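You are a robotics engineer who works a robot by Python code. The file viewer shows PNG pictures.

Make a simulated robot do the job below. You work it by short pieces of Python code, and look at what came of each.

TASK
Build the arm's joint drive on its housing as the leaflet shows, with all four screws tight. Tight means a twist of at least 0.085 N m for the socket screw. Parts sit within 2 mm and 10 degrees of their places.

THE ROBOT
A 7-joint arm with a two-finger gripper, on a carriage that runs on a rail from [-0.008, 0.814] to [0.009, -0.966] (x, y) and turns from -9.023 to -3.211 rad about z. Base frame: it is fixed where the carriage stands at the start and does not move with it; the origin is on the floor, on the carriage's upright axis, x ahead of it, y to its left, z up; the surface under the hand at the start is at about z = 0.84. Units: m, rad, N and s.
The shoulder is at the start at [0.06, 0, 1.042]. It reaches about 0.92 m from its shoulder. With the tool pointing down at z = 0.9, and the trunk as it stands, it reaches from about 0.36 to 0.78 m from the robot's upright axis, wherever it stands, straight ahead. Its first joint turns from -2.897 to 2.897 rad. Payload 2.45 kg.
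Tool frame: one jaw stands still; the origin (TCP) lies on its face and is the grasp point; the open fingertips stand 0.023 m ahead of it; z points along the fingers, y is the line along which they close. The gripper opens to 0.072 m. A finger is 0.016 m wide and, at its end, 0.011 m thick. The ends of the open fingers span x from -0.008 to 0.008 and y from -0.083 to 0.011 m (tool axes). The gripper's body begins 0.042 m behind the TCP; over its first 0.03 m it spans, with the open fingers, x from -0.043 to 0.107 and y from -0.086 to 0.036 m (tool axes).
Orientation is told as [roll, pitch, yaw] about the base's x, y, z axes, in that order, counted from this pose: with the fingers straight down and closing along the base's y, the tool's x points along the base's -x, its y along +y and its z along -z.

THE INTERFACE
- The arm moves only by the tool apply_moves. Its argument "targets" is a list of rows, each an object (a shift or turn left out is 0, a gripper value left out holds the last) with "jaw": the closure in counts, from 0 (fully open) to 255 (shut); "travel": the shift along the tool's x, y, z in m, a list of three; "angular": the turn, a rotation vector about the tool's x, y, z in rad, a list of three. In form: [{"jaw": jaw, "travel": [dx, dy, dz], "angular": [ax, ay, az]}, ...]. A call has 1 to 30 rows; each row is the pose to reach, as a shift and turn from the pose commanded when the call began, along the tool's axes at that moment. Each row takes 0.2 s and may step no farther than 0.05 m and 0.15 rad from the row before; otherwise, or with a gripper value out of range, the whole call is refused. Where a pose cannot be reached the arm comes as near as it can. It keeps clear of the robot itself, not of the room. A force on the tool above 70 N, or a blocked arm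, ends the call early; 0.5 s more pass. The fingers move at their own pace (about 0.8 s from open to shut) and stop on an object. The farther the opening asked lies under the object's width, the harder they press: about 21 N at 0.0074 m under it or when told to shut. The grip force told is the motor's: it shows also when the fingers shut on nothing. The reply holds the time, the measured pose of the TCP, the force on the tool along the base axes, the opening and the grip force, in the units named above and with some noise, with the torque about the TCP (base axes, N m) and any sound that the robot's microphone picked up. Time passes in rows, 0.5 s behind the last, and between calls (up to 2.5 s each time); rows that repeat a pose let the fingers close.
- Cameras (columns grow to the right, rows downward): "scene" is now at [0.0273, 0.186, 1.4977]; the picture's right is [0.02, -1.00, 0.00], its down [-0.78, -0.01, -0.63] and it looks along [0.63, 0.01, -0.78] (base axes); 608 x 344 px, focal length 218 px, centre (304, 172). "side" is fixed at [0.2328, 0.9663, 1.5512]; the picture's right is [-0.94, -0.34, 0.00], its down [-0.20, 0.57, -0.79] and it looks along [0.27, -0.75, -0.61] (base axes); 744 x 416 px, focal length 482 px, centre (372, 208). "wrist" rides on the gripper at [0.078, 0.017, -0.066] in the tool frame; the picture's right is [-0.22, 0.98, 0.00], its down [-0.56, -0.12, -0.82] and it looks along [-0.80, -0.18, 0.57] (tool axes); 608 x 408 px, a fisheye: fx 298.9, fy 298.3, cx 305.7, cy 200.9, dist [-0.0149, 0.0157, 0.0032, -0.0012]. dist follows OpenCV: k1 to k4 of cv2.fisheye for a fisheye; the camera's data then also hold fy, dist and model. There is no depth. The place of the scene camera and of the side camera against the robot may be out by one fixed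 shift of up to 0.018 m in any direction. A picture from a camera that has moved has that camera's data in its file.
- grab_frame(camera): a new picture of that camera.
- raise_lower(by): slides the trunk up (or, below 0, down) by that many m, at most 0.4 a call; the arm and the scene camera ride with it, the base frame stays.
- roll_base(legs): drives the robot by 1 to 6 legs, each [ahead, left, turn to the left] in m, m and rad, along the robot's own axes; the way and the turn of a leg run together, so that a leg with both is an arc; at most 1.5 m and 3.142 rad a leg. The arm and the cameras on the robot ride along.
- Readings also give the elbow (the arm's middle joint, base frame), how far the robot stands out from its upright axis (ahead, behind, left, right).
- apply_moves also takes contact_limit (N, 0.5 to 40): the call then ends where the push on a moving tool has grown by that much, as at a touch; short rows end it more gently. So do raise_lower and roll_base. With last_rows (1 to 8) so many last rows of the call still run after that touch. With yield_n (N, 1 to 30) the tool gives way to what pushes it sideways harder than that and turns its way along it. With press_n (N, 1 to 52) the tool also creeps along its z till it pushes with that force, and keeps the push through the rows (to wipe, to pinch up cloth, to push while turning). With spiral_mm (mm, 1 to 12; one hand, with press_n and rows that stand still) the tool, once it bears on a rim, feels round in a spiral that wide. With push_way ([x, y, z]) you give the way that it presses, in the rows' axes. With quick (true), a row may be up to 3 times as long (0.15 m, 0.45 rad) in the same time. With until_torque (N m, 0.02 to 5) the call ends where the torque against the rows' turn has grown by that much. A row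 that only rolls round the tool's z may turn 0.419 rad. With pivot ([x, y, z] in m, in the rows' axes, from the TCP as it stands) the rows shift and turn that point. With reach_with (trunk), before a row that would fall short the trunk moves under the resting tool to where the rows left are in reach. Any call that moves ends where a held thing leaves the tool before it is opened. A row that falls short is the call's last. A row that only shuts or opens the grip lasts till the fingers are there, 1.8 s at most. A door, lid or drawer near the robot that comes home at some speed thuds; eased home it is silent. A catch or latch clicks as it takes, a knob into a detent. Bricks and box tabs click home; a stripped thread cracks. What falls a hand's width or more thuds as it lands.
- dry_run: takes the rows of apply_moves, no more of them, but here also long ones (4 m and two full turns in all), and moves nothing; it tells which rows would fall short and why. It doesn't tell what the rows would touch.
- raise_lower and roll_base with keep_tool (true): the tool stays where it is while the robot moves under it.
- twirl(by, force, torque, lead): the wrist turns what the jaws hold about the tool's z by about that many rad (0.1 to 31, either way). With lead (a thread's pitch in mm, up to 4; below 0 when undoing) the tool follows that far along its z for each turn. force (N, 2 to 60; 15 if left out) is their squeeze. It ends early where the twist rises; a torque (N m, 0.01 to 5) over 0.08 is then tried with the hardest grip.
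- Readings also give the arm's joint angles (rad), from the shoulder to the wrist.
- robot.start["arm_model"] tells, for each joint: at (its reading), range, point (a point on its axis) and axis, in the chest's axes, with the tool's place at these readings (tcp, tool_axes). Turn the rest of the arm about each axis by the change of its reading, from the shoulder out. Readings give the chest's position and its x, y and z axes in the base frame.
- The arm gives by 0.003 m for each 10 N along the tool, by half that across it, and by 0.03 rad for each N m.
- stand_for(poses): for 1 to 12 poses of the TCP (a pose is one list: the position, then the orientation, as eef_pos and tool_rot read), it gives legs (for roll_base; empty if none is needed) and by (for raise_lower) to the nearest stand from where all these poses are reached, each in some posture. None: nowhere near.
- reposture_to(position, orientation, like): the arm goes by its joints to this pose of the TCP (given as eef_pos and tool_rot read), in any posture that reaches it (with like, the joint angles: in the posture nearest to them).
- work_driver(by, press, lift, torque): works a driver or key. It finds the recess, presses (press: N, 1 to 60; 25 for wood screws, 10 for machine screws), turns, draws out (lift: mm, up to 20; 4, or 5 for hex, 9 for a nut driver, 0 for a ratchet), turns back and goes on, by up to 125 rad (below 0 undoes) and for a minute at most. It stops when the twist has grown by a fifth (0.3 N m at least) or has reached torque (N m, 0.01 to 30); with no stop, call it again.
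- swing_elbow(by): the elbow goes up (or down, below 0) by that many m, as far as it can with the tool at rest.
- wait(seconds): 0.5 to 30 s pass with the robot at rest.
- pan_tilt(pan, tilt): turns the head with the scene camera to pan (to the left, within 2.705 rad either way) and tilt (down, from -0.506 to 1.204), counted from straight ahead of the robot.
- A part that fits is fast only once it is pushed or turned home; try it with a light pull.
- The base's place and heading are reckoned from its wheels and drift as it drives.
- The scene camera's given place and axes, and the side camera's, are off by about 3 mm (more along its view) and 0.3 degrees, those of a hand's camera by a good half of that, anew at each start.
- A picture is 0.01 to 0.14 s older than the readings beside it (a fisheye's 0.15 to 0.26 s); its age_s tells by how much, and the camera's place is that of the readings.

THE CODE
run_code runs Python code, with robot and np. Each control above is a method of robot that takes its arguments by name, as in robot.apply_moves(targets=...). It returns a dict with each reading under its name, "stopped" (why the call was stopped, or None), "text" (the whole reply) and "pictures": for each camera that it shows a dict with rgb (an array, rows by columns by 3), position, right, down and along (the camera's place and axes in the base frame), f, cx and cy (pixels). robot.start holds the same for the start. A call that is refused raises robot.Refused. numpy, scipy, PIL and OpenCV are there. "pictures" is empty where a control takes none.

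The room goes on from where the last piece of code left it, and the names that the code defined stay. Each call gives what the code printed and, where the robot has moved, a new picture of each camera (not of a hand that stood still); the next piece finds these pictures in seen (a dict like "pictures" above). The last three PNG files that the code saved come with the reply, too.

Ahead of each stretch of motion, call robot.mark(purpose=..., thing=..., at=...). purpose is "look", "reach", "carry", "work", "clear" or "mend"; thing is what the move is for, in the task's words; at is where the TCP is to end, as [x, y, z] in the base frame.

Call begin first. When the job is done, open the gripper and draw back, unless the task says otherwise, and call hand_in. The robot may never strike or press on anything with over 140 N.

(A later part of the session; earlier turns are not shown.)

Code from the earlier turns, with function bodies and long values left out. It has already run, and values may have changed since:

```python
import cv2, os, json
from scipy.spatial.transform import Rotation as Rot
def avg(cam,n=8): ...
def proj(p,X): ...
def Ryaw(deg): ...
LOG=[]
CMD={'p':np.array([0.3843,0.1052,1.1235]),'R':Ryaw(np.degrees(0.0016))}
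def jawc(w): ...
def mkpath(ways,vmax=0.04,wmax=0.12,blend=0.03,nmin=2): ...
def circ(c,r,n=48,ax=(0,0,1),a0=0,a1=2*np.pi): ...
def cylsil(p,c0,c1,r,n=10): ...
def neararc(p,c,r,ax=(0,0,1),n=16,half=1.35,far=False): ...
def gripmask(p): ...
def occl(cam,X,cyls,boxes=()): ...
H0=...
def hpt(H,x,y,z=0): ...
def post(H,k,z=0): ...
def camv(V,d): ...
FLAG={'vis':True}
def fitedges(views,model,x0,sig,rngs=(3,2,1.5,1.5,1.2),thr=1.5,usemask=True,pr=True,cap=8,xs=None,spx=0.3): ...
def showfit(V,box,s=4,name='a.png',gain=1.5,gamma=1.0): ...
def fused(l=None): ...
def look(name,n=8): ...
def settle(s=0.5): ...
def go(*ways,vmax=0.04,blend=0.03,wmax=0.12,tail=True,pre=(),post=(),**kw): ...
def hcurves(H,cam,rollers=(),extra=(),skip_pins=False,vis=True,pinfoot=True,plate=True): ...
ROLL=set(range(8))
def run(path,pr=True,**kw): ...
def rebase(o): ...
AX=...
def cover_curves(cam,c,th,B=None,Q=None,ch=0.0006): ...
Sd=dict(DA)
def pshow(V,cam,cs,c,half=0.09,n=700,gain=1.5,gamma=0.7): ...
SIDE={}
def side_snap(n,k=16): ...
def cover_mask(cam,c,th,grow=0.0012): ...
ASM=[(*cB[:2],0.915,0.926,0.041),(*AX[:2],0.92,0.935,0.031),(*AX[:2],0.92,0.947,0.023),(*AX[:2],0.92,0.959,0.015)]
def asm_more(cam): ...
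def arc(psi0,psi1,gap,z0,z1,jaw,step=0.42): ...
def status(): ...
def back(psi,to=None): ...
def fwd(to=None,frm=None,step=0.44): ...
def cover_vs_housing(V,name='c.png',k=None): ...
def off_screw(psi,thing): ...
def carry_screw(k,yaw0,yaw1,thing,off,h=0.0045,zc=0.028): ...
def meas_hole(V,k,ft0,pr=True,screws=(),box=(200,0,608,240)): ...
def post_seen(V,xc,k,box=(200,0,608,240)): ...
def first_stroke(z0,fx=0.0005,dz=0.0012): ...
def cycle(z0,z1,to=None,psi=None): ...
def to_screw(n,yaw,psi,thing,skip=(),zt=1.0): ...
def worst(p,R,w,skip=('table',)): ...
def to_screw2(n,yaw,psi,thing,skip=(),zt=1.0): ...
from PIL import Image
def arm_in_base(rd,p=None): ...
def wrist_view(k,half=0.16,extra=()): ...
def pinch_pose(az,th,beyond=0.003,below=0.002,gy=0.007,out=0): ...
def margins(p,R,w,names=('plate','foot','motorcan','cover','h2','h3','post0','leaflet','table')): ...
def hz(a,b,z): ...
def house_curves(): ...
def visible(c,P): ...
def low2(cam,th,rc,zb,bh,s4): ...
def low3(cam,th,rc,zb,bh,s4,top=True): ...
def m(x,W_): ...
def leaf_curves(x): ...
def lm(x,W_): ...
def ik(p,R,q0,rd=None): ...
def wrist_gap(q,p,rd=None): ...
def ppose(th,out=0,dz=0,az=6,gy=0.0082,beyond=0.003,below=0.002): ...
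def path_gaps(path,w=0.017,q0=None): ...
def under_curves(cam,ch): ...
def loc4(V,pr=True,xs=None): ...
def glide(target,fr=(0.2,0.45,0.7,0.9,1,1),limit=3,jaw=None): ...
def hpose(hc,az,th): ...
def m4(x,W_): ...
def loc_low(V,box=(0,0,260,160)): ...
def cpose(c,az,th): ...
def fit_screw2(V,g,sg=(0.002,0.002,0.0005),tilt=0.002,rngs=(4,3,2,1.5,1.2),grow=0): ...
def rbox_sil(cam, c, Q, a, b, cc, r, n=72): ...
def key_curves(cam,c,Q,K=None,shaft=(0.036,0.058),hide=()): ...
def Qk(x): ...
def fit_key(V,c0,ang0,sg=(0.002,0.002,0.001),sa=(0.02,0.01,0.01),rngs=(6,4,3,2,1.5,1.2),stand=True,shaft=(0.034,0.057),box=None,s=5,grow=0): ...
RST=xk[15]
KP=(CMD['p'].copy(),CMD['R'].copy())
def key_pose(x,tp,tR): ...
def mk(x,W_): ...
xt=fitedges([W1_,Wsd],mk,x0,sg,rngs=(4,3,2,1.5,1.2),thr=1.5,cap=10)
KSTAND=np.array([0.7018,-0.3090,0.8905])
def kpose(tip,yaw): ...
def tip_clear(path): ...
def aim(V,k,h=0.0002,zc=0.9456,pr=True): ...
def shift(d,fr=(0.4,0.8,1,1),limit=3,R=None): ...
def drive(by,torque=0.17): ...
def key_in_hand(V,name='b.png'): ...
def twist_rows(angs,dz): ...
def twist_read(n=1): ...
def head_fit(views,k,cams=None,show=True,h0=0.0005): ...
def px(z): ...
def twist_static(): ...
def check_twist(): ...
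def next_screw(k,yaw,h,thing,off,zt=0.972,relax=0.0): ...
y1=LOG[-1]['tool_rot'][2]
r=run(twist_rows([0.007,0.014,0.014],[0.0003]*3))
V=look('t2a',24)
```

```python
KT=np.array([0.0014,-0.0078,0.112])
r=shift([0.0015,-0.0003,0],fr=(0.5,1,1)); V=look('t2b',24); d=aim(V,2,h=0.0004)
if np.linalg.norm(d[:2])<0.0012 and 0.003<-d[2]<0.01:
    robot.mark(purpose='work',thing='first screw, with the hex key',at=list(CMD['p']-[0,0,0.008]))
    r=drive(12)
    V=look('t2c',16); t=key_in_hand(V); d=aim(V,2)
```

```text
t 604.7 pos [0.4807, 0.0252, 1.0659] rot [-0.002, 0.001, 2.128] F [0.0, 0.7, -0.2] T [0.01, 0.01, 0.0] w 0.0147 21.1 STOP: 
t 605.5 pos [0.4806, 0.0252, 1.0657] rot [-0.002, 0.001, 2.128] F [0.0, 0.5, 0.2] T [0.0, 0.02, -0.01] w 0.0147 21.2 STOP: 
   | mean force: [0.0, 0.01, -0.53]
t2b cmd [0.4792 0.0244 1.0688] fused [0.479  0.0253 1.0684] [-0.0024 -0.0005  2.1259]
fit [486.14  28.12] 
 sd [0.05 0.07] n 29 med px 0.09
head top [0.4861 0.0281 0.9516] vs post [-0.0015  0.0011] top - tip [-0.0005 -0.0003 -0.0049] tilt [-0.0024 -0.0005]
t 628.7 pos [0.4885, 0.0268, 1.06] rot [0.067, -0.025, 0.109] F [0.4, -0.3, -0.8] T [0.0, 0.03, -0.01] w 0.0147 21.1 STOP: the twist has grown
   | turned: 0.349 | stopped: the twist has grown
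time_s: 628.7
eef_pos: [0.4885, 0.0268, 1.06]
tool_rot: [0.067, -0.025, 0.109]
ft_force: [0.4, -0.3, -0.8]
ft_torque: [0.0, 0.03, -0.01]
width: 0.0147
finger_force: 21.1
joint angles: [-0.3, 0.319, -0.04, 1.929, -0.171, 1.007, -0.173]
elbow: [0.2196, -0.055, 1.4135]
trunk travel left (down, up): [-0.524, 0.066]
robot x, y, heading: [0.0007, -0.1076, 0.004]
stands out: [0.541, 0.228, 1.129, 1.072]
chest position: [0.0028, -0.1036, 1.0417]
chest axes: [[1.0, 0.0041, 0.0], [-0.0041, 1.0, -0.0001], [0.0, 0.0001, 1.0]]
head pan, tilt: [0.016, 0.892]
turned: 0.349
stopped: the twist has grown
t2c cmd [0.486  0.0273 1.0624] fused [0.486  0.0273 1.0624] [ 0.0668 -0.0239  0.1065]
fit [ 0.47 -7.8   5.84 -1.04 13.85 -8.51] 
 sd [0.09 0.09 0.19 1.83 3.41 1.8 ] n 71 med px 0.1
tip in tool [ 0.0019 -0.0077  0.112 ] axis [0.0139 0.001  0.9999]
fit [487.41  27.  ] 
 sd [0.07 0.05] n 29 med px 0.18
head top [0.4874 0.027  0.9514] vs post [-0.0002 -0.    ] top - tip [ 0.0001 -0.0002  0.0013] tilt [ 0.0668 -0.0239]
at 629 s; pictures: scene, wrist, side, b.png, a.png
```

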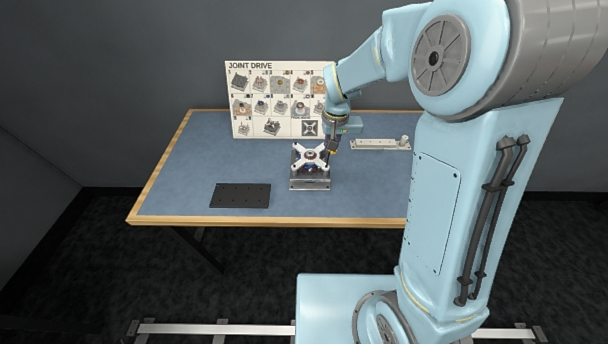

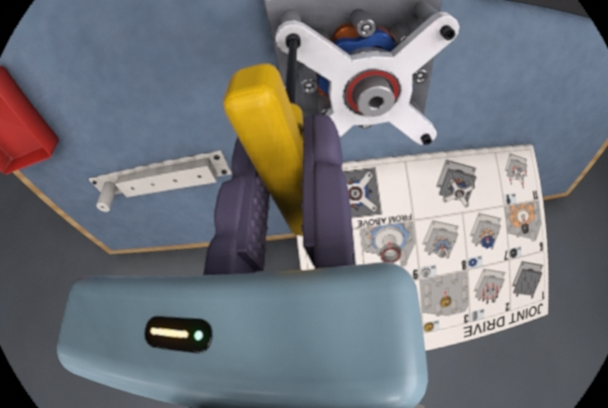

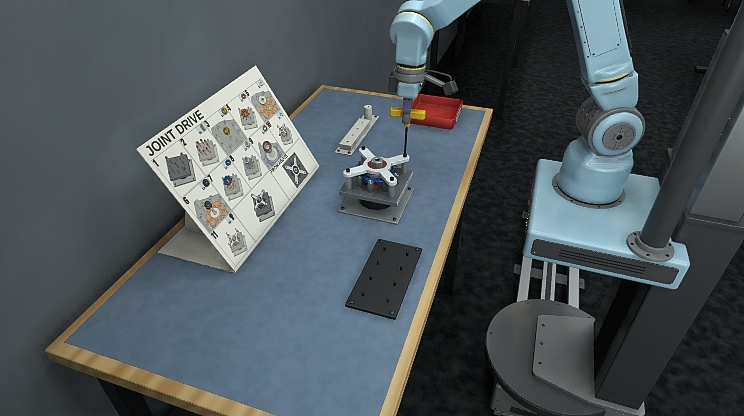

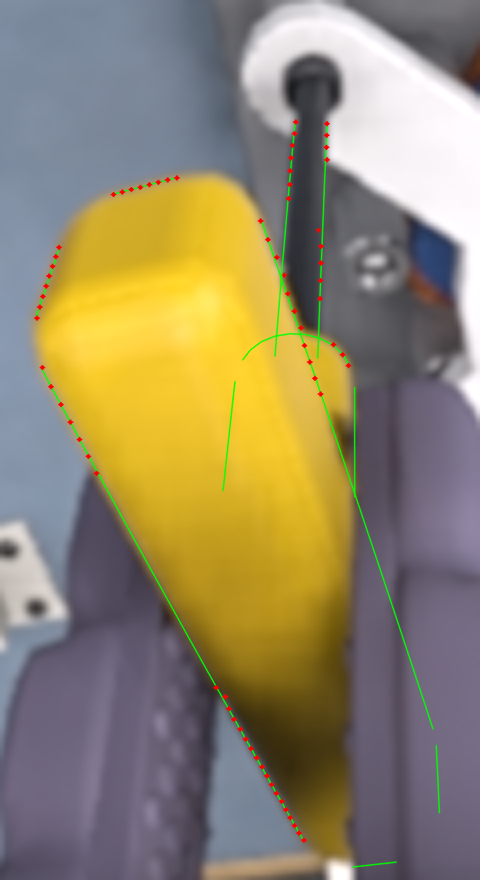

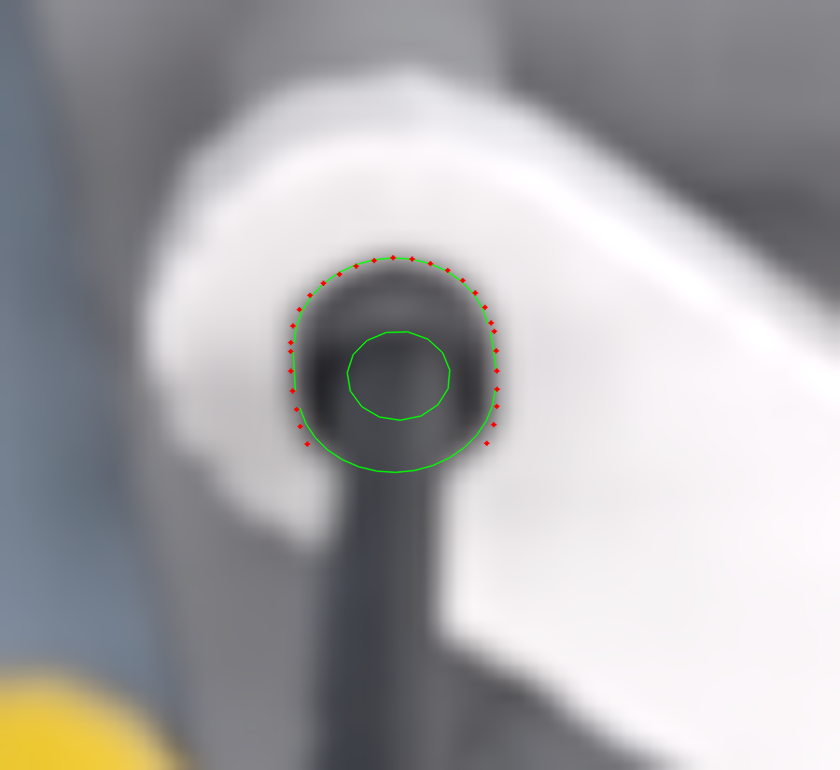

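```python
r=check_twist()
if r['stopped']:
    y1=r['tool_rot'][2]; r=run(twist_rows([0.011,0.023,0.023],[0.0003]*3)); print('turned',round(y1-r['tool_rot'][2],3),twist_static())
```

```text
t 630.2 pos [0.4889, 0.0278, 1.0603] rot [0.069, -0.017, 0.027] F [0.4, -0.2, -0.6] T [0.0, 0.0, 0.05] w 0.0147 20.9 STOP: stopped in row 6: the torque grew by the amount asked; the commanded pose is now the measured one
play 0.082 (0.047, array([-0.4, -0.3,  0.6]))
t 631.0 pos [0.489, 0.0266, 1.0601] rot [0.063, -0.017, 0.008] F [0.0, -0.3, 0.1] T [-0.2, 0.03, 0.19] w 0.0152 20.8 STOP: 
t 631.5 pos [0.489, 0.0265, 1.0601] rot [0.064, -0.018, 0.007] F [0.5, -0.2, 0.2] T [-0.21, -0.01, 0.14] w 0.0152 21.2 STOP: 
   | mean force: [0.01, -0.18, 0.2]
t 632.0 pos [0.489, 0.0262, 1.0601] rot [0.069, -0.017, 0.003] F [-0.5, -0.3, 0.2] T [-0.19, 0.01, 0.19] w 0.0152 20.2 STOP: 
   | mean force: [0.16, -0.03, -0.2]
turned 0.019 (np.float64(0.175), [0.191, 0.144, 0.191])
at 632 s; pictures: scene, wrist, side
```

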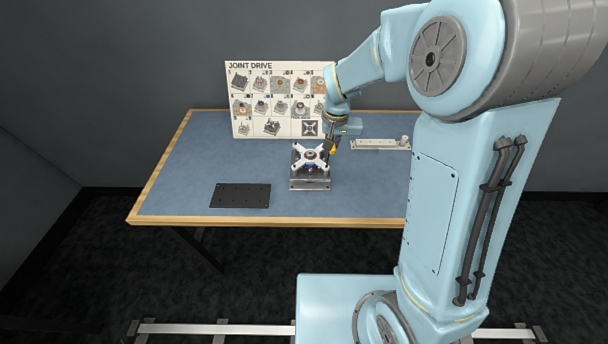

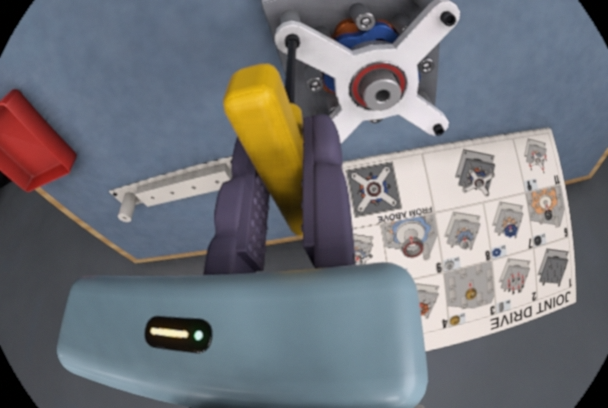

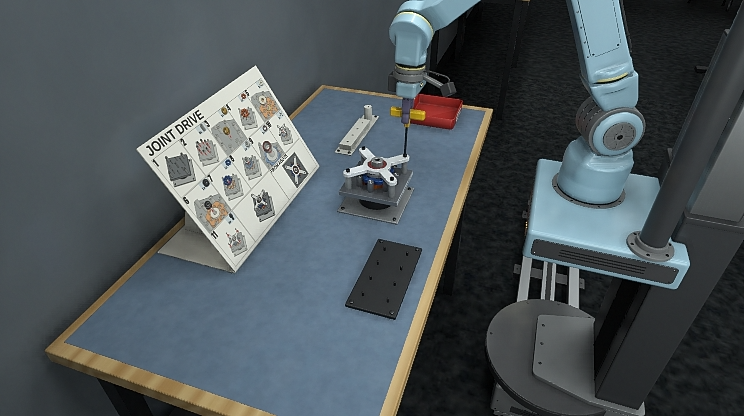

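```python
V=look('fin0',24)
tp,tR=V['fp']; c,Q=key_pose(xt,tp,tR)
gm=gripmask(dict(rgb=V['rgb'])).copy()
sil=np.vstack([proj(V,q) for q in rbox_sil(V,c,Q,0.043,0.011,0.013,0.003)]); cv2.fillConvexPoly(gm,cv2.convexHull(sil.round().astype(np.int32)),1)
sil=np.vstack([proj(V,tp+circ(KT-[0,0,z],r_,16)@tR.T) for z,r_ in ((-0.003,0.0058),(0.08,0.008))]); cv2.fillConvexPoly(gm,cv2.convexHull(sil.round().astype(np.int32)),1)
W_=dict(V); W_['gm']=gm
bl=[(*AX[:2],0.94,0.9585,0.0155)]+[(*post(H0,j)[:2],0.94,0.952,0.006) for j in range(4)]
def m(x,W_):
    cam=camv(W_,x[:6]); cc=hpt(H0,0,0,0.0361)+x[6:9]; out=[]
    for i,(q,md,v_) in enumerate(cover_curves(cam,cc,H0['yaw']+np.pi/4+x[9],Q=Rot.from_rotvec([x[10],x[11],0]).as_matrix())):
        if i in (32,33): continue
        out.append((q,md,(occl(cam,q,bl)&(True if v_ is None else v_)) if FLAG['vis'] else None))
    for it in hcurves(H0,cam,rollers=ROLL,extra=ASM,vis=FLAG['vis'])+asm_more(cam):
        q=it[0] if isinstance(it,tuple) else it; v_=it[2] if isinstance(it,tuple) else None
        if FLAG['vis']:
            uv=proj(cam,q).round().astype(int); ok=CM[np.clip(uv[:,1],0,407),np.clip(uv[:,0],0,607)]==0; v_=ok if v_ is None else v_&ok
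        out.append((q,'abs',v_))
    return cam,out
CM=cover_mask(V,hpt(H0,0,0,0.0361),H0['yaw']+np.pi/4)
x=fitedges([W_],m,np.zeros(12),[0.002]*3+[0.004]*3+[0.001]*3+[0.01]*3,rngs=(5,3,2,1.5,1.2),thr=1.2,cap=8)
print('cover vs housing mm',(x[6:9]*1000).round(2),'deg',np.degrees(x[9:12]).round(2))
showfit(W_,(250,0,480,170),s=6,name='a.png',gain=1.2,gamma=0.8)
im=cv2.resize(V['f32'].astype(np.float32)[0:260,250:480],None,fx=4,fy=4,interpolation=cv2.INTER_CUBIC); im=np.clip(255*(np.clip(im*1.2,0,255)/255)**0.8,0,255).astype(np.uint8); Image.fromarray(im).save('b.png')
```

```text
fin0 cmd [0.487  0.0277 1.0621] fused [0.4868 0.0276 1.062 ] [ 0.069  -0.017   0.0018]
fit [ 1.23  0.4  -1.98 -1.78 -0.02  0.08  0.    0.29  0.79  3.04 -2.05 -1.18] 
 sd [0.55 0.44 0.42 2.11 2.57 1.27 0.19 0.11 0.33 1.67 3.92 3.03] n 225 med px 0.21
cover vs housing mm [0.   0.29 0.79] deg [ 0.17 -0.12 -0.07]
at 632 s; pictures: a.png, b.png
```

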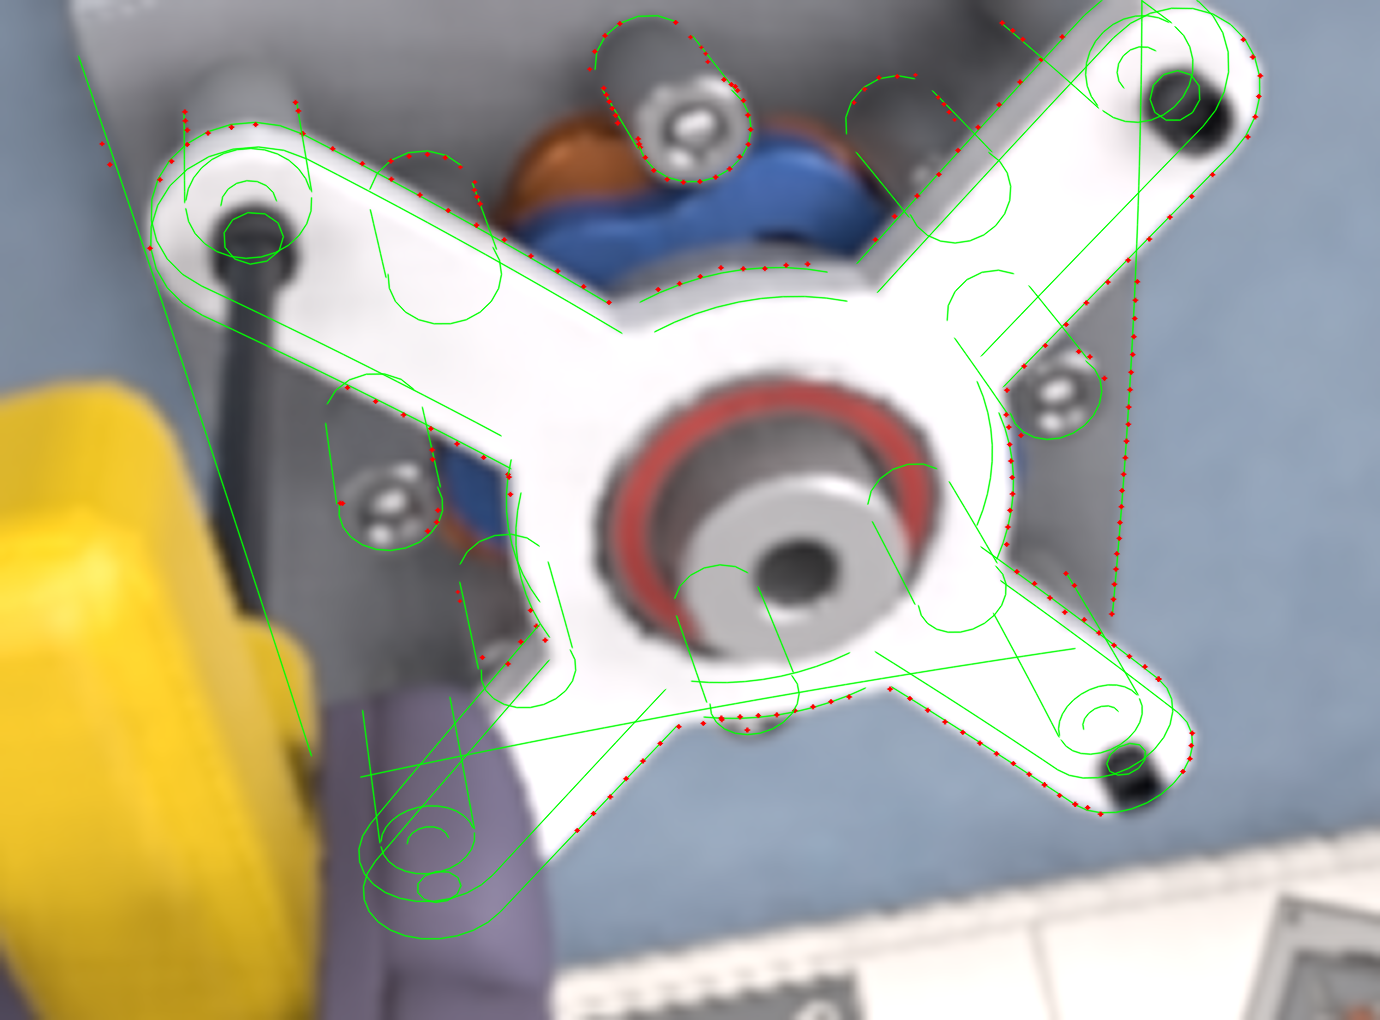

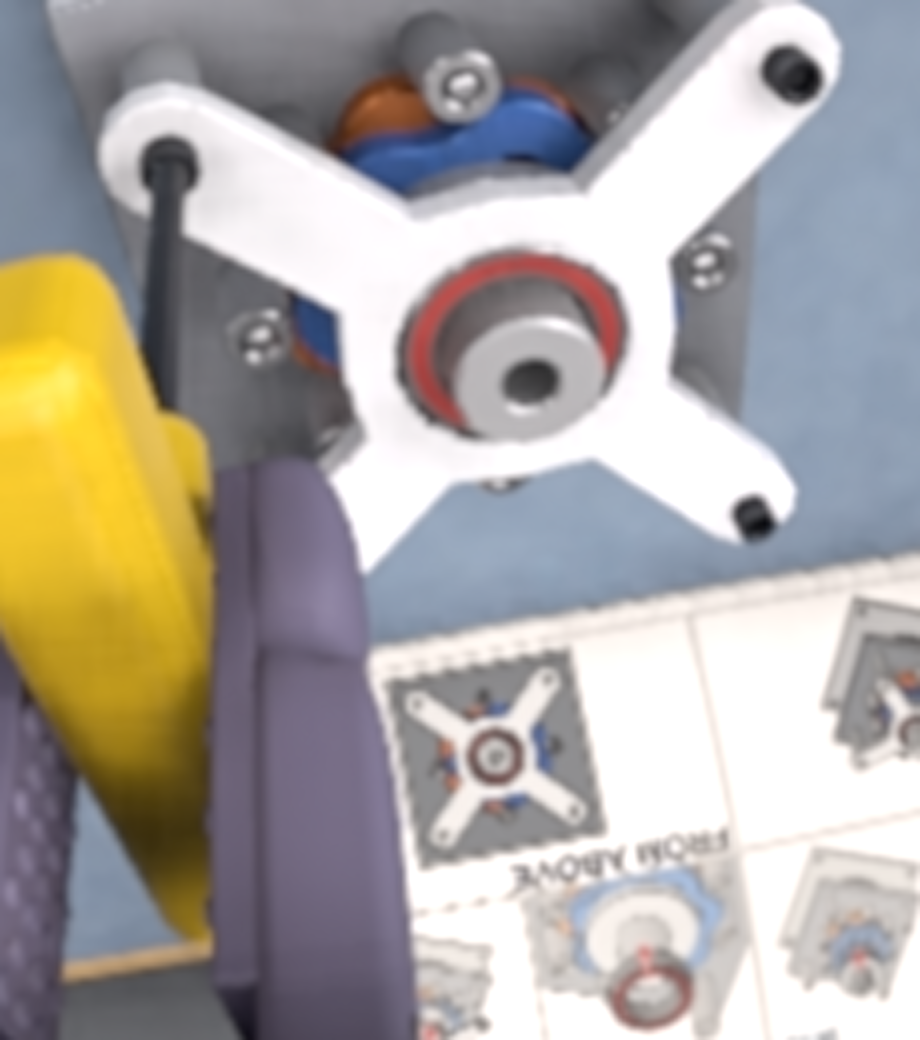

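```python
KT=np.array([0.0017,-0.0078,0.112]); kax=np.array([0.011,0,1.0]); kax/=np.linalg.norm(kax)
Rret=Ryaw(0.5)@Rot.from_rotvec([0,-0.011,0]).as_matrix(); print(Rret@kax)
pre=twist_rows([-0.035]*4,[0,-0.002,-0.005,-0.009]); tip0=CMD['p']+CMD['R']@KT
tst=KSTAND+[-0.0004,0,0.006]
kp=lambda t,R:(np.array(t,float)-R@KT,R)
ways=[kp(tip0+[0.004,-0.012,0.022],Ryaw(0.5)),kp([0.57,-0.11,0.965],Rret),kp(tst+[-0.012,0.02,0.028],Rret),kp(tst+[0,0,0.008],Rret),kp(tst,Rret)]
keep=(CMD['p'],CMD['R']); CMD['p'],CMD['R']=pre[-1][:2]; path=mkpath(ways,vmax=0.04,blend=0.012); CMD['p'],CMD['R']=keep
tc=tip_clear(path); print(len(path),tc); assert min(tc)>4
robot.mark(purpose='carry',thing='hex key, back to its stand',at=list(KP[0]))
r=go(*ways,pre=pre,blend=0.012); settle(1.0); status()
V=look('ret0',24); side_snap('ret0')
def stand_aim(V,n):
    tp,tR=V['fp']; W1_=dict(V); W1_.pop('sm',None); W1_['gm']=gripmask(dict(rgb=V['rgb']))
    def m(x,W_):
        c,Q=key_pose(x,tp,tR); cs=key_curves(W_,c,Q,shaft=(0.034,0.100)); ax=-Q[:,2]
        cs.append((neararc(W_,c+ax*(0.1062-0.0003),0.0019,ax=ax,n=6,half=0.8),'abs',None))
        st=x[6:9]; tip=c+ax*0.1062; shaft=[(tip[0],tip[1],tip[2]-0.0005,tip[2]+0.09,0.0036)]; hb=[(c,[0.041,0.0095,0.0115],0)]
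        for q in cylsil(W_,st-[0,0,0.002],st-[0,0,0.02],RST,8)+[neararc(W_,st-[0,0,0.0004],RST-0.0002,far=True,half=1.4,n=20),circ(st,0.00322,20)]:
            cs.append((q,'abs',occl(W_,q,shaft,hb) if FLAG['vis'] else None))
        return cs
    x=fitedges([W1_],m,np.r_[0.0005,-0.0078,0.0058,0,0.011,-0.005,KSTAND],[0.0004,0.0003,0.0004,0.004,0.008,0.005,0.002,0.002,0.0006],rngs=(4,3,2,1.5,1.2),thr=1.5,cap=10)
    showfit(W1_,(260,5,330,80),s=12,name='a.png',gain=1.1,gamma=0.8)
    c,Q=key_pose(x,tp,tR); tip=c-Q[:,2]*0.1062; print('tip in tool',tR.T@(tip-tp),'key axis',Q[:,2],'hole - tip',x[6:9]-tip); return x[6:9]-tip,Q[:,2]
d,kz=stand_aim(V,'ret0')
Image.fromarray(pshow(SIDE['ret0'],Sd,[],KSTAND+[0,0,0.005],half=0.035,n=600,gain=1.1,gamma=0.8)).save('b.png')
```

```text
[ 0.  0. -1.]
13 [13, 25, 62, 96, 119, 120, 113, 99, 83, 70, 41, 20, 8]
t 636.2 pos [0.7046, -0.3014, 1.0068] rot [-0.003, -0.01, 0.011] F [-0.4, 0.2, -1.0] T [0.0, 0.0, 0.04] w 0.0148 20.7 STOP: 
t 637.2 pos [0.7047, -0.3012, 1.007] rot [-0.003, -0.01, 0.011] F [0.3, 0.1, 0.4] T [0.02, -0.02, 0.0] w 0.0148 20.9 STOP: 
   | mean force: [0.24, 0.15, -0.61]
q [0.25, 0.944, -0.124, 0.935, -0.328, 1.492, -0.794] elbow [0.4011, -0.1943, 1.2495] eef-cmd [ 0.0029 -0.     -0.0015]
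ret0 cmd [ 0.7018 -0.3012  1.0085] fused [ 0.7018 -0.3012  1.0089] [-0.0042 -0.01    0.0089]
fit [   0.62   -7.71    5.64    5.98   10.17  -10.58  700.33 -309.4   890.62] 
 sd [0.09 0.08 0.17 0.93 0.94 0.96 0.25 0.1  0.52] n 113 med px 0.12
tip in tool [ 0.0017 -0.0083  0.1118] key axis [0.     0.0103 0.9999] hole - tip [-0.001   0.0006 -0.0065]
at 637 s; pictures: scene, wrist, side, a.png, b.png
```

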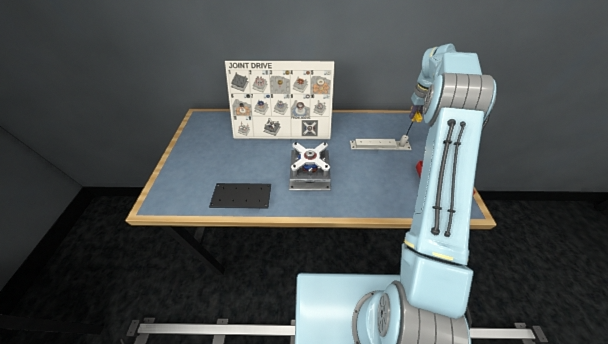

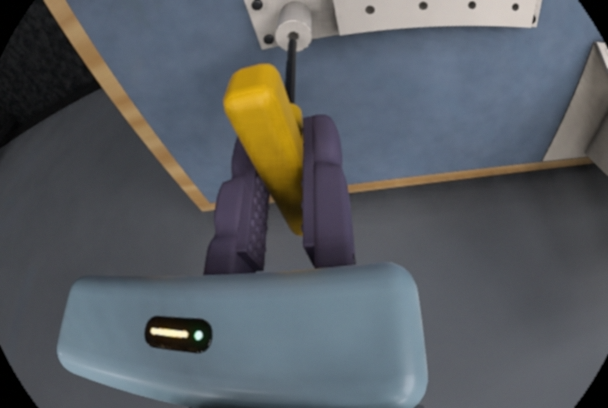

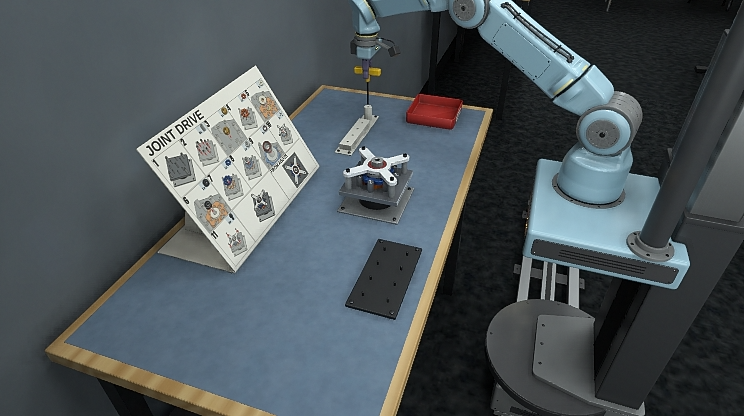

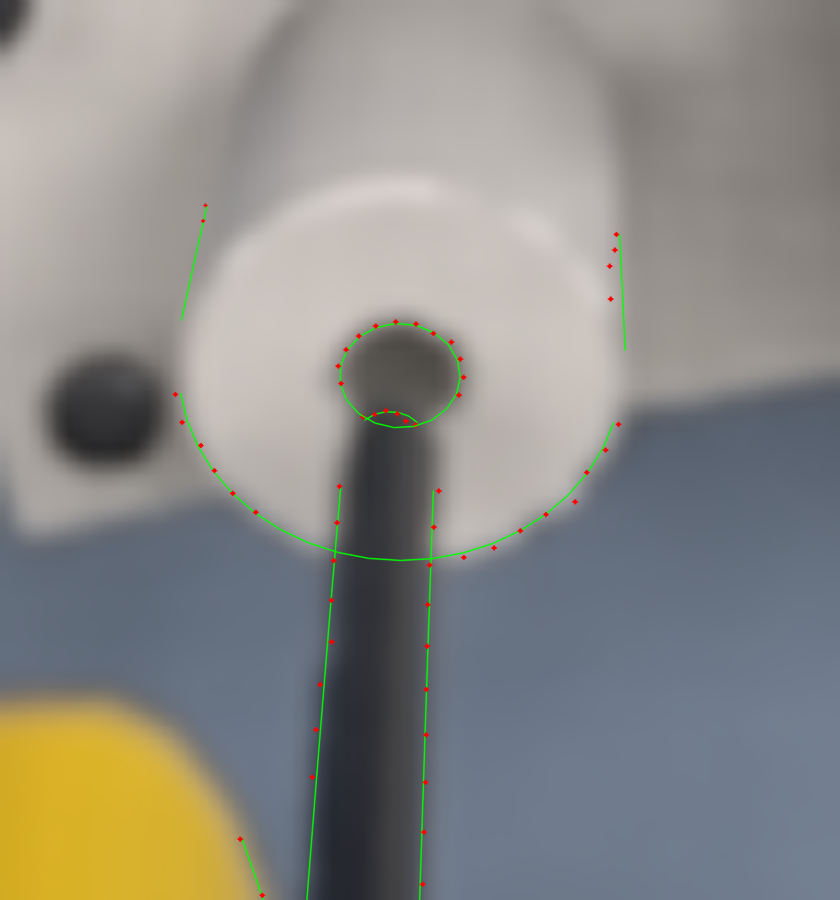

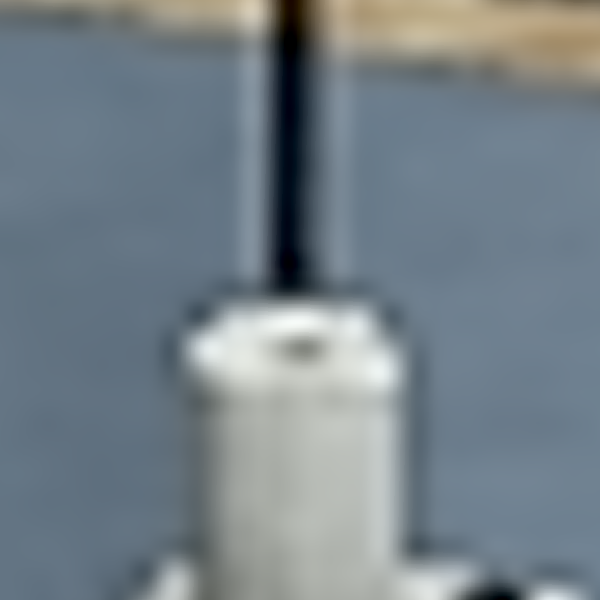

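```python
p0=CMD['p'].copy(); R=Rot.from_rotvec([0.005,0,0]).as_matrix()@CMD['R']; print((R-CMD['R'])@KT); d=np.array([-0.0009,0.0,0]); z0=fused()[2]
zs=[0.001,0.003,0.0055,0.008,0.012,0.017,0.022,0.027,0.032,0.037,0.042,0.047,0.0505,0.052,0.0535]
r=run([(p0+d-[0,0,z],R,255) for z in zs],contact_limit=3); settle(0.5); print('went',round(1000*(z0-fused()[2]),1)); status()
```

```text
[ 0.      0.0006 -0.    ]
t 638.8 pos [0.7028, -0.3029, 0.9983] rot [0.004, -0.012, 0.01] F [0.8, 0.1, 0.2] T [0.06, -0.04, 0.02] w 0.0148 20.6 STOP: stopped in row 6: the force on the tool changed by as much as was asked; the commanded pose now lies on the row's line, as far along as the tool got
t 639.3 pos [0.7037, -0.3017, 0.9993] rot [0.004, -0.012, 0.01] F [0.8, 0.3, 0.6] T [0.06, -0.08, -0.02] w 0.0148 20.8 STOP: 
   | mean force: [0.62, 0.39, 0.03]
went 8.0
q [0.258, 0.948, -0.117, 0.951, -0.314, 1.468, -0.792] elbow [0.3985, -0.196, 1.2482] eef-cmd [ 0.0028 -0.0005 -0.0014]
at 639 s; pictures: scene, wrist, side
```

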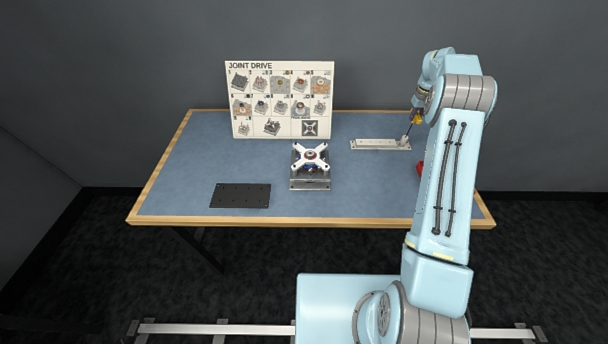

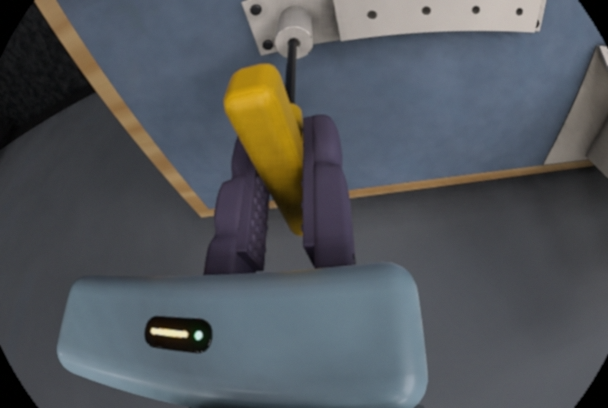

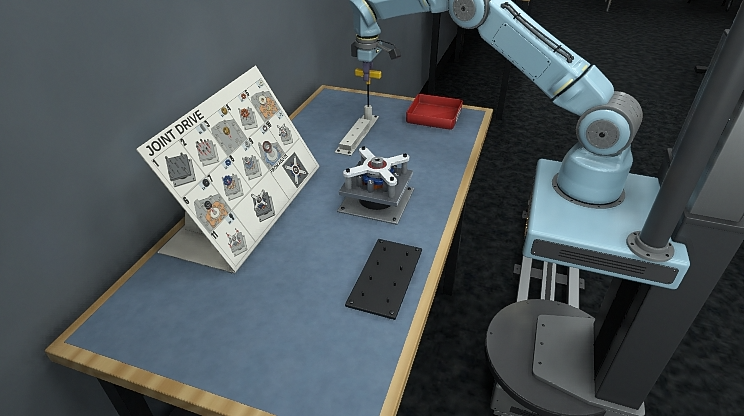

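```python
V=look('ret1',24); side_snap('ret1'); d,kz=stand_aim(V,'ret1')
Image.fromarray(pshow(SIDE['ret1'],Sd,[],KSTAND+[0,0,0.005],half=0.035,n=600,gain=1.1,gamma=0.8)).save('b.png')
```

```text
ret1 cmd [ 0.7009 -0.3012  1.0007] fused [ 0.7008 -0.3025  1.001 ] [ 0.0048 -0.0121  0.0081]
fit [   0.65   -7.75    5.75    1.62   15.96   -6.14  701.26 -309.75  890.36] 
 sd [0.09 0.08 0.17 0.98 0.99 0.99 0.3  0.09 0.55] n 97 med px 0.1
tip in tool [ 0.0023 -0.0079  0.1119] key axis [ 0.0039 -0.0031  1.    ] hole - tip [0.0014 0.0001 0.0013]
at 639 s; pictures: a.png, b.png
```

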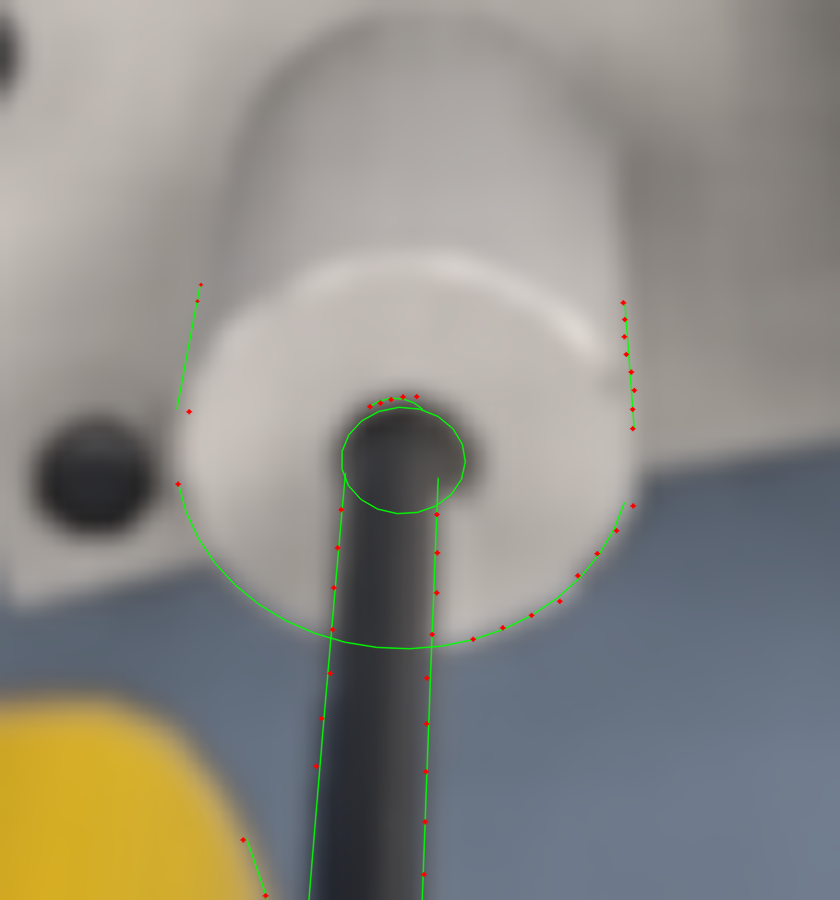

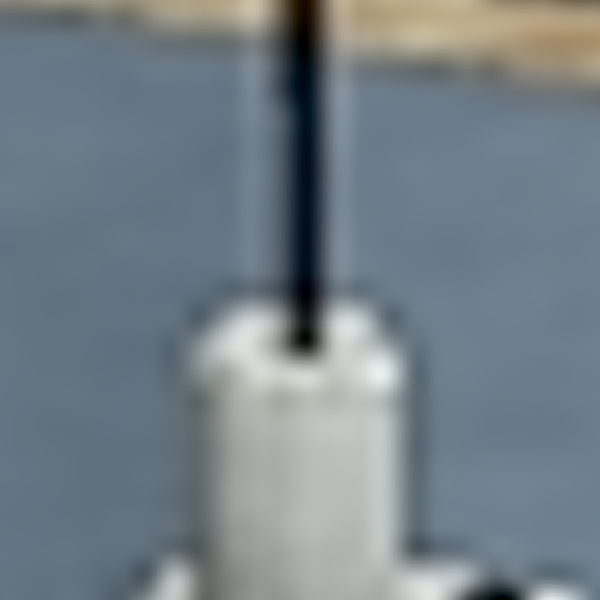

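```python
p0=CMD['p'].copy(); R=CMD['R']; d=np.array([0.0009,0.0005,0]); z1=fused()[2]
zs=[0.0,0.001,0.003,0.006,0.010,0.015,0.020,0.025,0.030,0.035,0.040,0.043,0.0445,0.046]
r=run([(p0+d-[0,0,z],R,255) for z in zs],contact_limit=4); settle(0.5); print('went',round(1000*(z1-fused()[2]),1),'total',round(1000*(z0-fused()[2]),1)); status()
```

```text
t 642.4 pos [0.7038, -0.3014, 0.9548] rot [0.003, -0.012, 0.01] F [0.5, -0.1, 1.5] T [0.03, -0.02, 0.03] w 0.0148 20.8 STOP: 
t 642.9 pos [0.7039, -0.3013, 0.9548] rot [0.003, -0.012, 0.01] F [-0.4, -0.6, 2.6] T [-0.03, -0.02, -0.04] w 0.0148 20.8 STOP: 
   | mean force: [-0.28, 0.04, 2.89]
went 44.9 total 53.0
q [0.258, 0.99, -0.106, 1.005, -0.276, 1.349, -0.747] elbow [0.4042, -0.1984, 1.2329] eef-cmd [ 0.0021 -0.0006  0.0001]
at 643 s; pictures: scene, wrist, side
```

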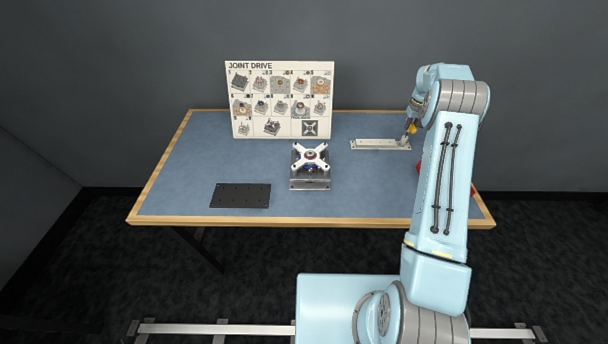

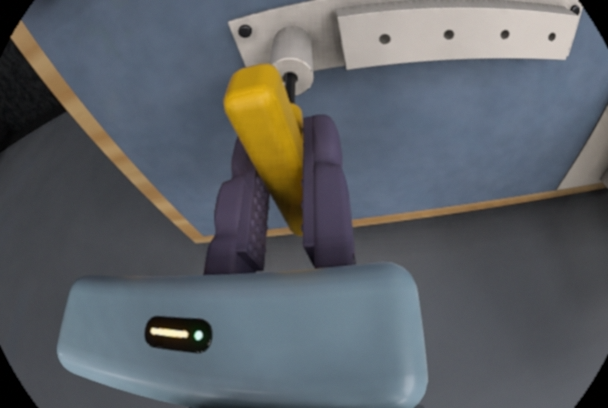

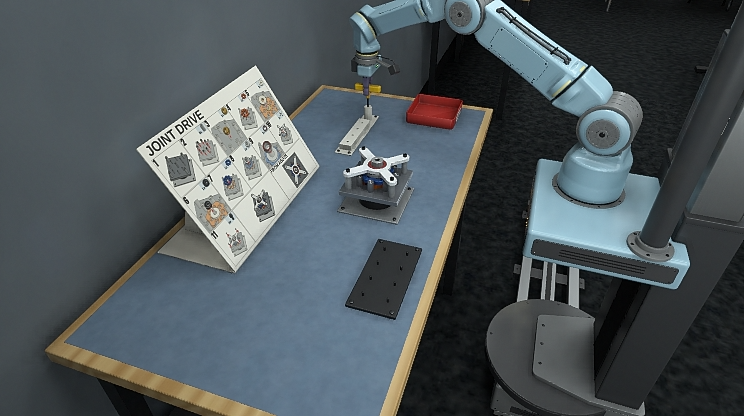

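```python
p0=CMD['p'].copy(); R=CMD['R']; JR=jawc(0.026); pend=np.array([0.56,-0.22,1.09])
robot.mark(purpose='clear',thing='hex key',at=list(pend))
up=np.array([0,0,0.0012]); sy=R@np.array([0,0.0042,0])
pre=[(p0+up,R,255),(p0+up,R,JR),(p0+up+sy*0.5,R,JR),(p0+up*2+sy,R,JR)]
ways=[(p0+sy+[0,0,0.05],R,JR),(p0+sy+[-0.04,0.02,0.085],Ryaw(0),jawc(0.05)),(pend,Ryaw(0),0)]
r=go(*ways,pre=pre,blend=0.012,vmax=0.035); settle(1.0); status()
V=look('end',16); side_snap('end')
ims=[pshow(SIDE['end'],Sd,[],[0.5387,0.079,0.915],half=0.11,n=800,gain=1.1,gamma=0.8),pshow(SIDE['end'],Sd,[],[0.703,-0.311,0.915],half=0.09,n=800,gain=1.1,gamma=0.8)]
Image.fromarray(np.hstack(ims)).save('a.png')
S,_=avg('scene',16); im=cv2.resize(S['f32'].astype(np.float32)[50:230,190:440],None,fx=5,fy=5,interpolation=cv2.INTER_CUBIC); Image.fromarray(np.clip(im*1.1,0,255).astype(np.uint8)).save('b.png')
```

```text
t 646.6 pos [0.5635, -0.2219, 1.0887] rot [0.001, 0.0, -0.001] F [-0.4, 0.0, -0.6] T [0.0, 0.03, 0.01] w 0.0695 0.0 STOP: 
t 647.6 pos [0.5636, -0.222, 1.0887] rot [0.001, 0.0, -0.001] F [0.5, -0.5, -0.7] T [-0.02, 0.01, 0.02] w 0.0701 0.1 STOP: 
   | mean force: [-0.25, -0.21, 0.04]
q [0.143, 0.456, -0.126, 1.609, -0.29, 1.272, -0.637] elbow [0.2698, -0.1374, 1.3894] eef-cmd [ 0.0036 -0.002  -0.0013]
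end cmd [ 0.56 -0.22  1.09] fused [ 0.5606 -0.2205  1.0905] [ 0.001  -0.0003 -0.0018]
at 648 s; pictures: scene, wrist, side, a.png, b.png
```

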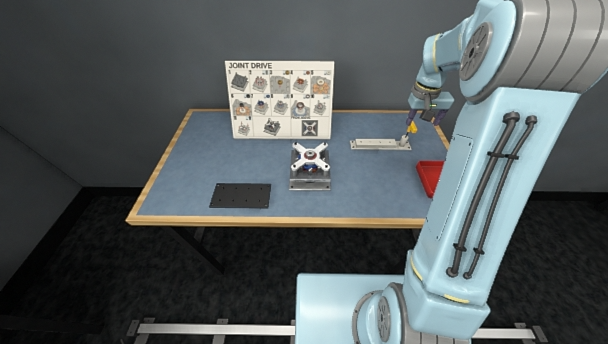

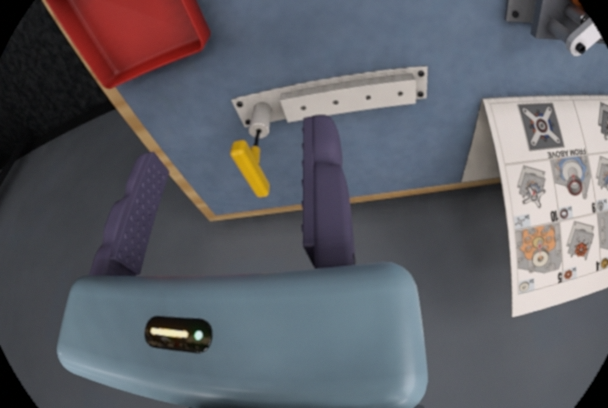

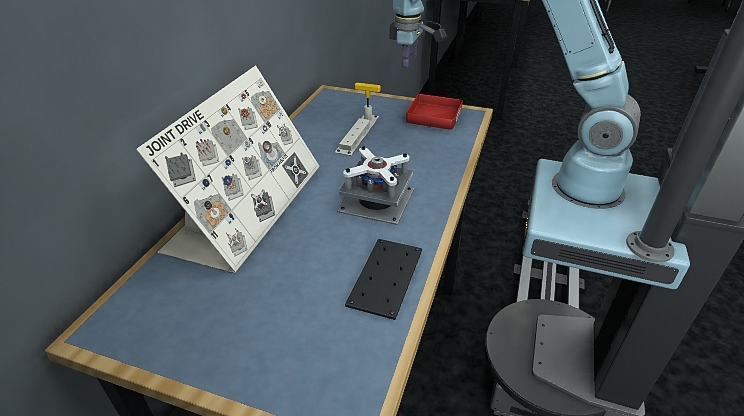

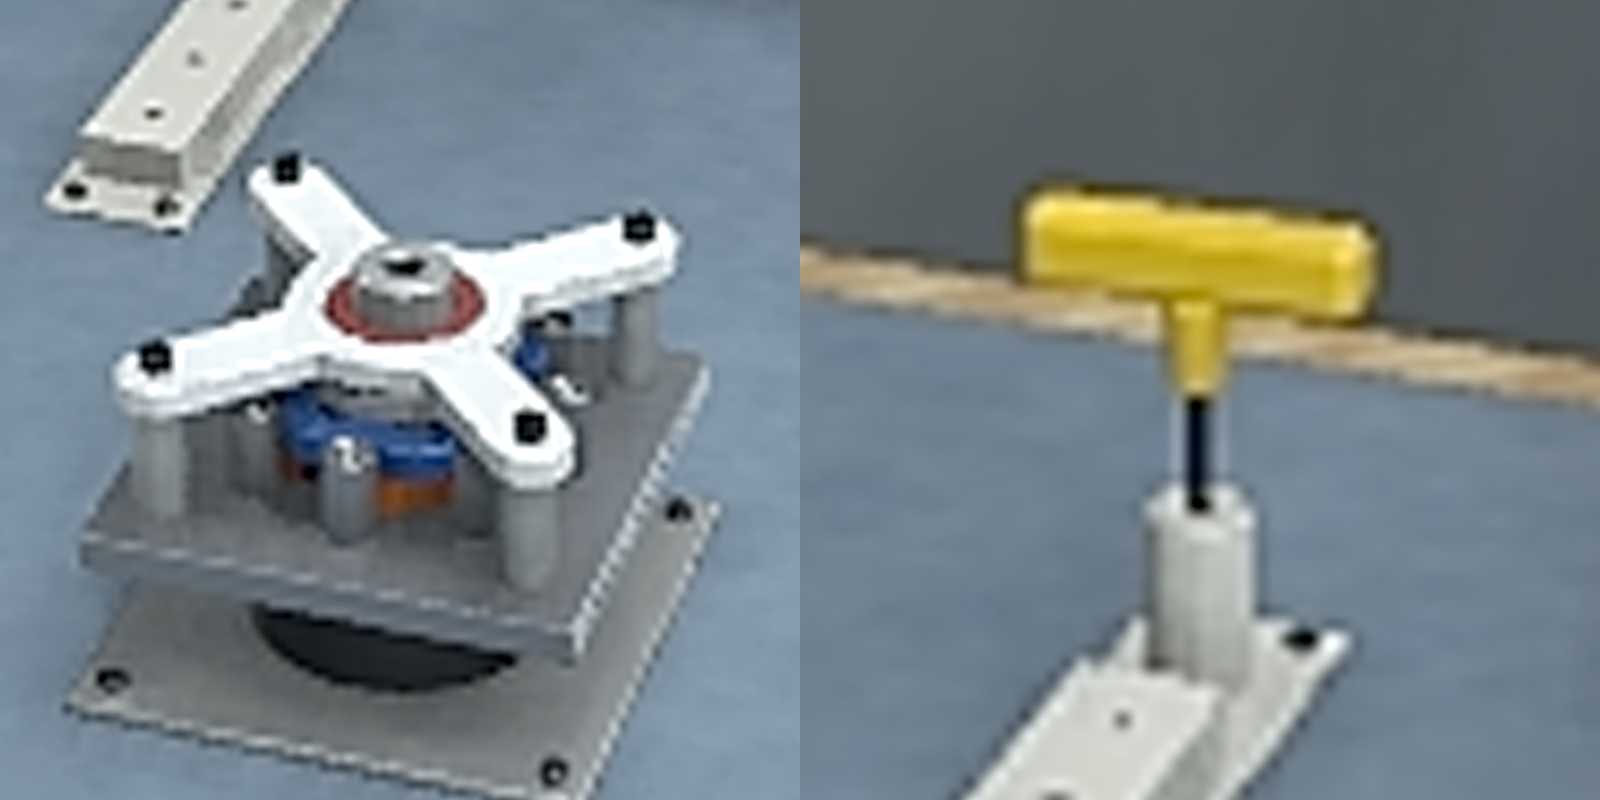

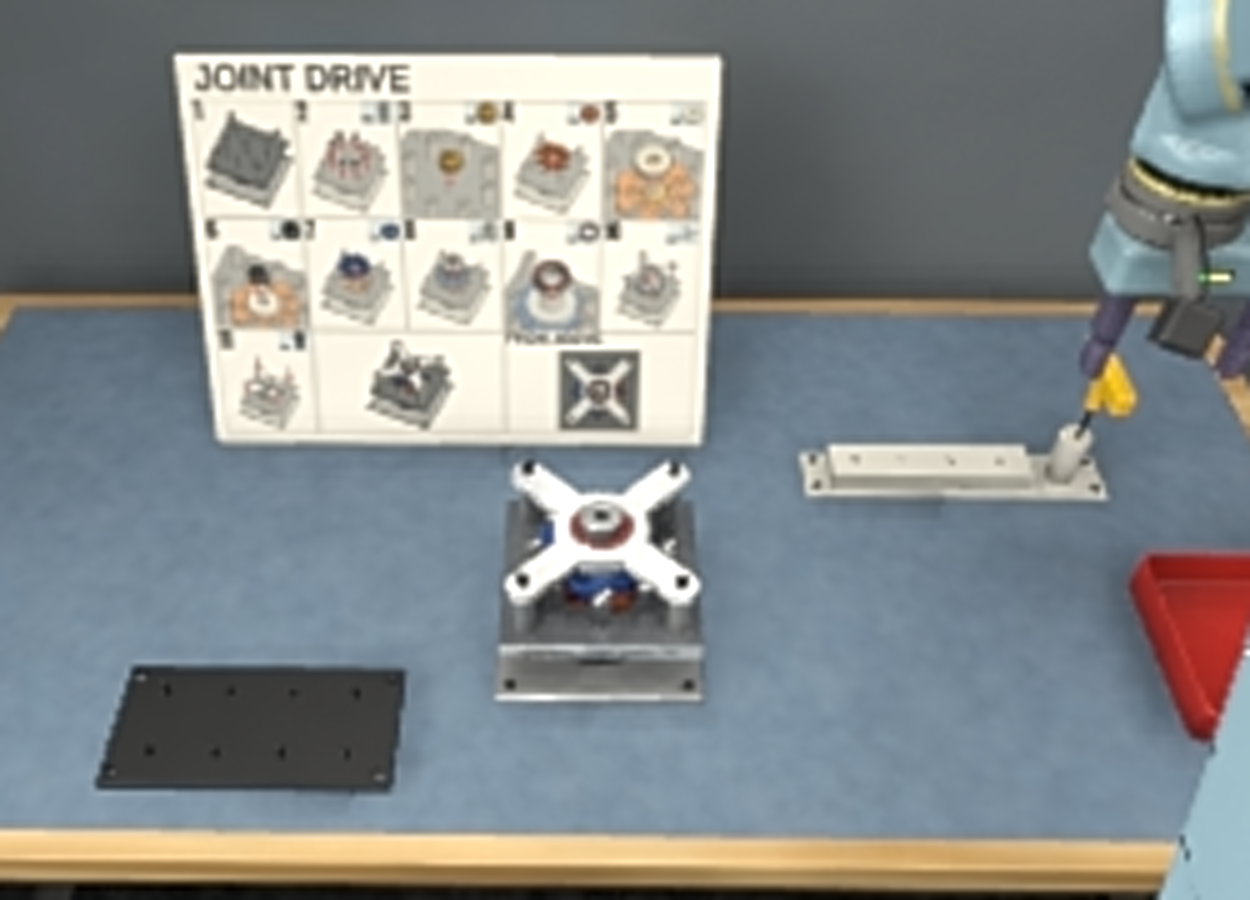

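```python
keys=set()
for l in LOG: keys|=set(l.keys())
print(sorted(keys))
print([(l['time_s'],[ln for ln in l['text'].split('\n') if any(w in ln.lower() for w in ('sound','crack','thud','click','heard'))]) for l in LOG if any(w in l['text'].lower() for w in ('sound','crack','thud','click','heard'))])
print('largest force read',max(np.linalg.norm(l['ft_force']) for l in LOG).round(1))
A=cv2.cvtColor(SIDE['g4']['f32'].astype(np.float32),cv2.COLOR_RGB2GRAY); B=cv2.cvtColor(SIDE['end']['f32'].astype(np.float32),cv2.COLOR_RGB2GRAY)
for nm,(x0,y0,x1,y1) in dict(leaflet=(140,70,310,270),tray=(410,92,468,132),rack=(340,236,425,322),foot=(335,196,415,226)).items():
    print(nm,np.round(cv2.phaseCorrelate(A[y0:y1,x0:x1],B[y0:y1,x0:x1])[0],2))
```

```text
['cam', 'chest axes', 'chest position', 'cmd', 'eef_pos', 'elbow', 'finger_force', 'fingers rolled', 'ft_force', 'ft_torque', 'head pan, tilt', 'joint angles', "joints allow a turn about the tool's z of", 'mean force', 'robot x, y, heading', 'stands out', 'stopped', 'stopped in row 10', 'stopped in row 11', 'stopped in row 12', 'stopped in row 3', 'stopped in row 4', 'stopped in row 5', 'stopped in row 6', 'stopped in row 7', 'stopped in row 8', 'stopped in row 9', 'strokes', 'text', 'time_s', 'tool_rot', 'trunk travel left (down, up)', 'turned', 'width']
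[]
largest force read 9.4
leaflet [0. 0.]
tray [-0.03  0.28]
rack [0.03 0.01]
foot [-0.09 -0.07]
at 648 s; pictures: none, as the robot has not moved
```

Request:
hand_in()

```text
Handed in.
```

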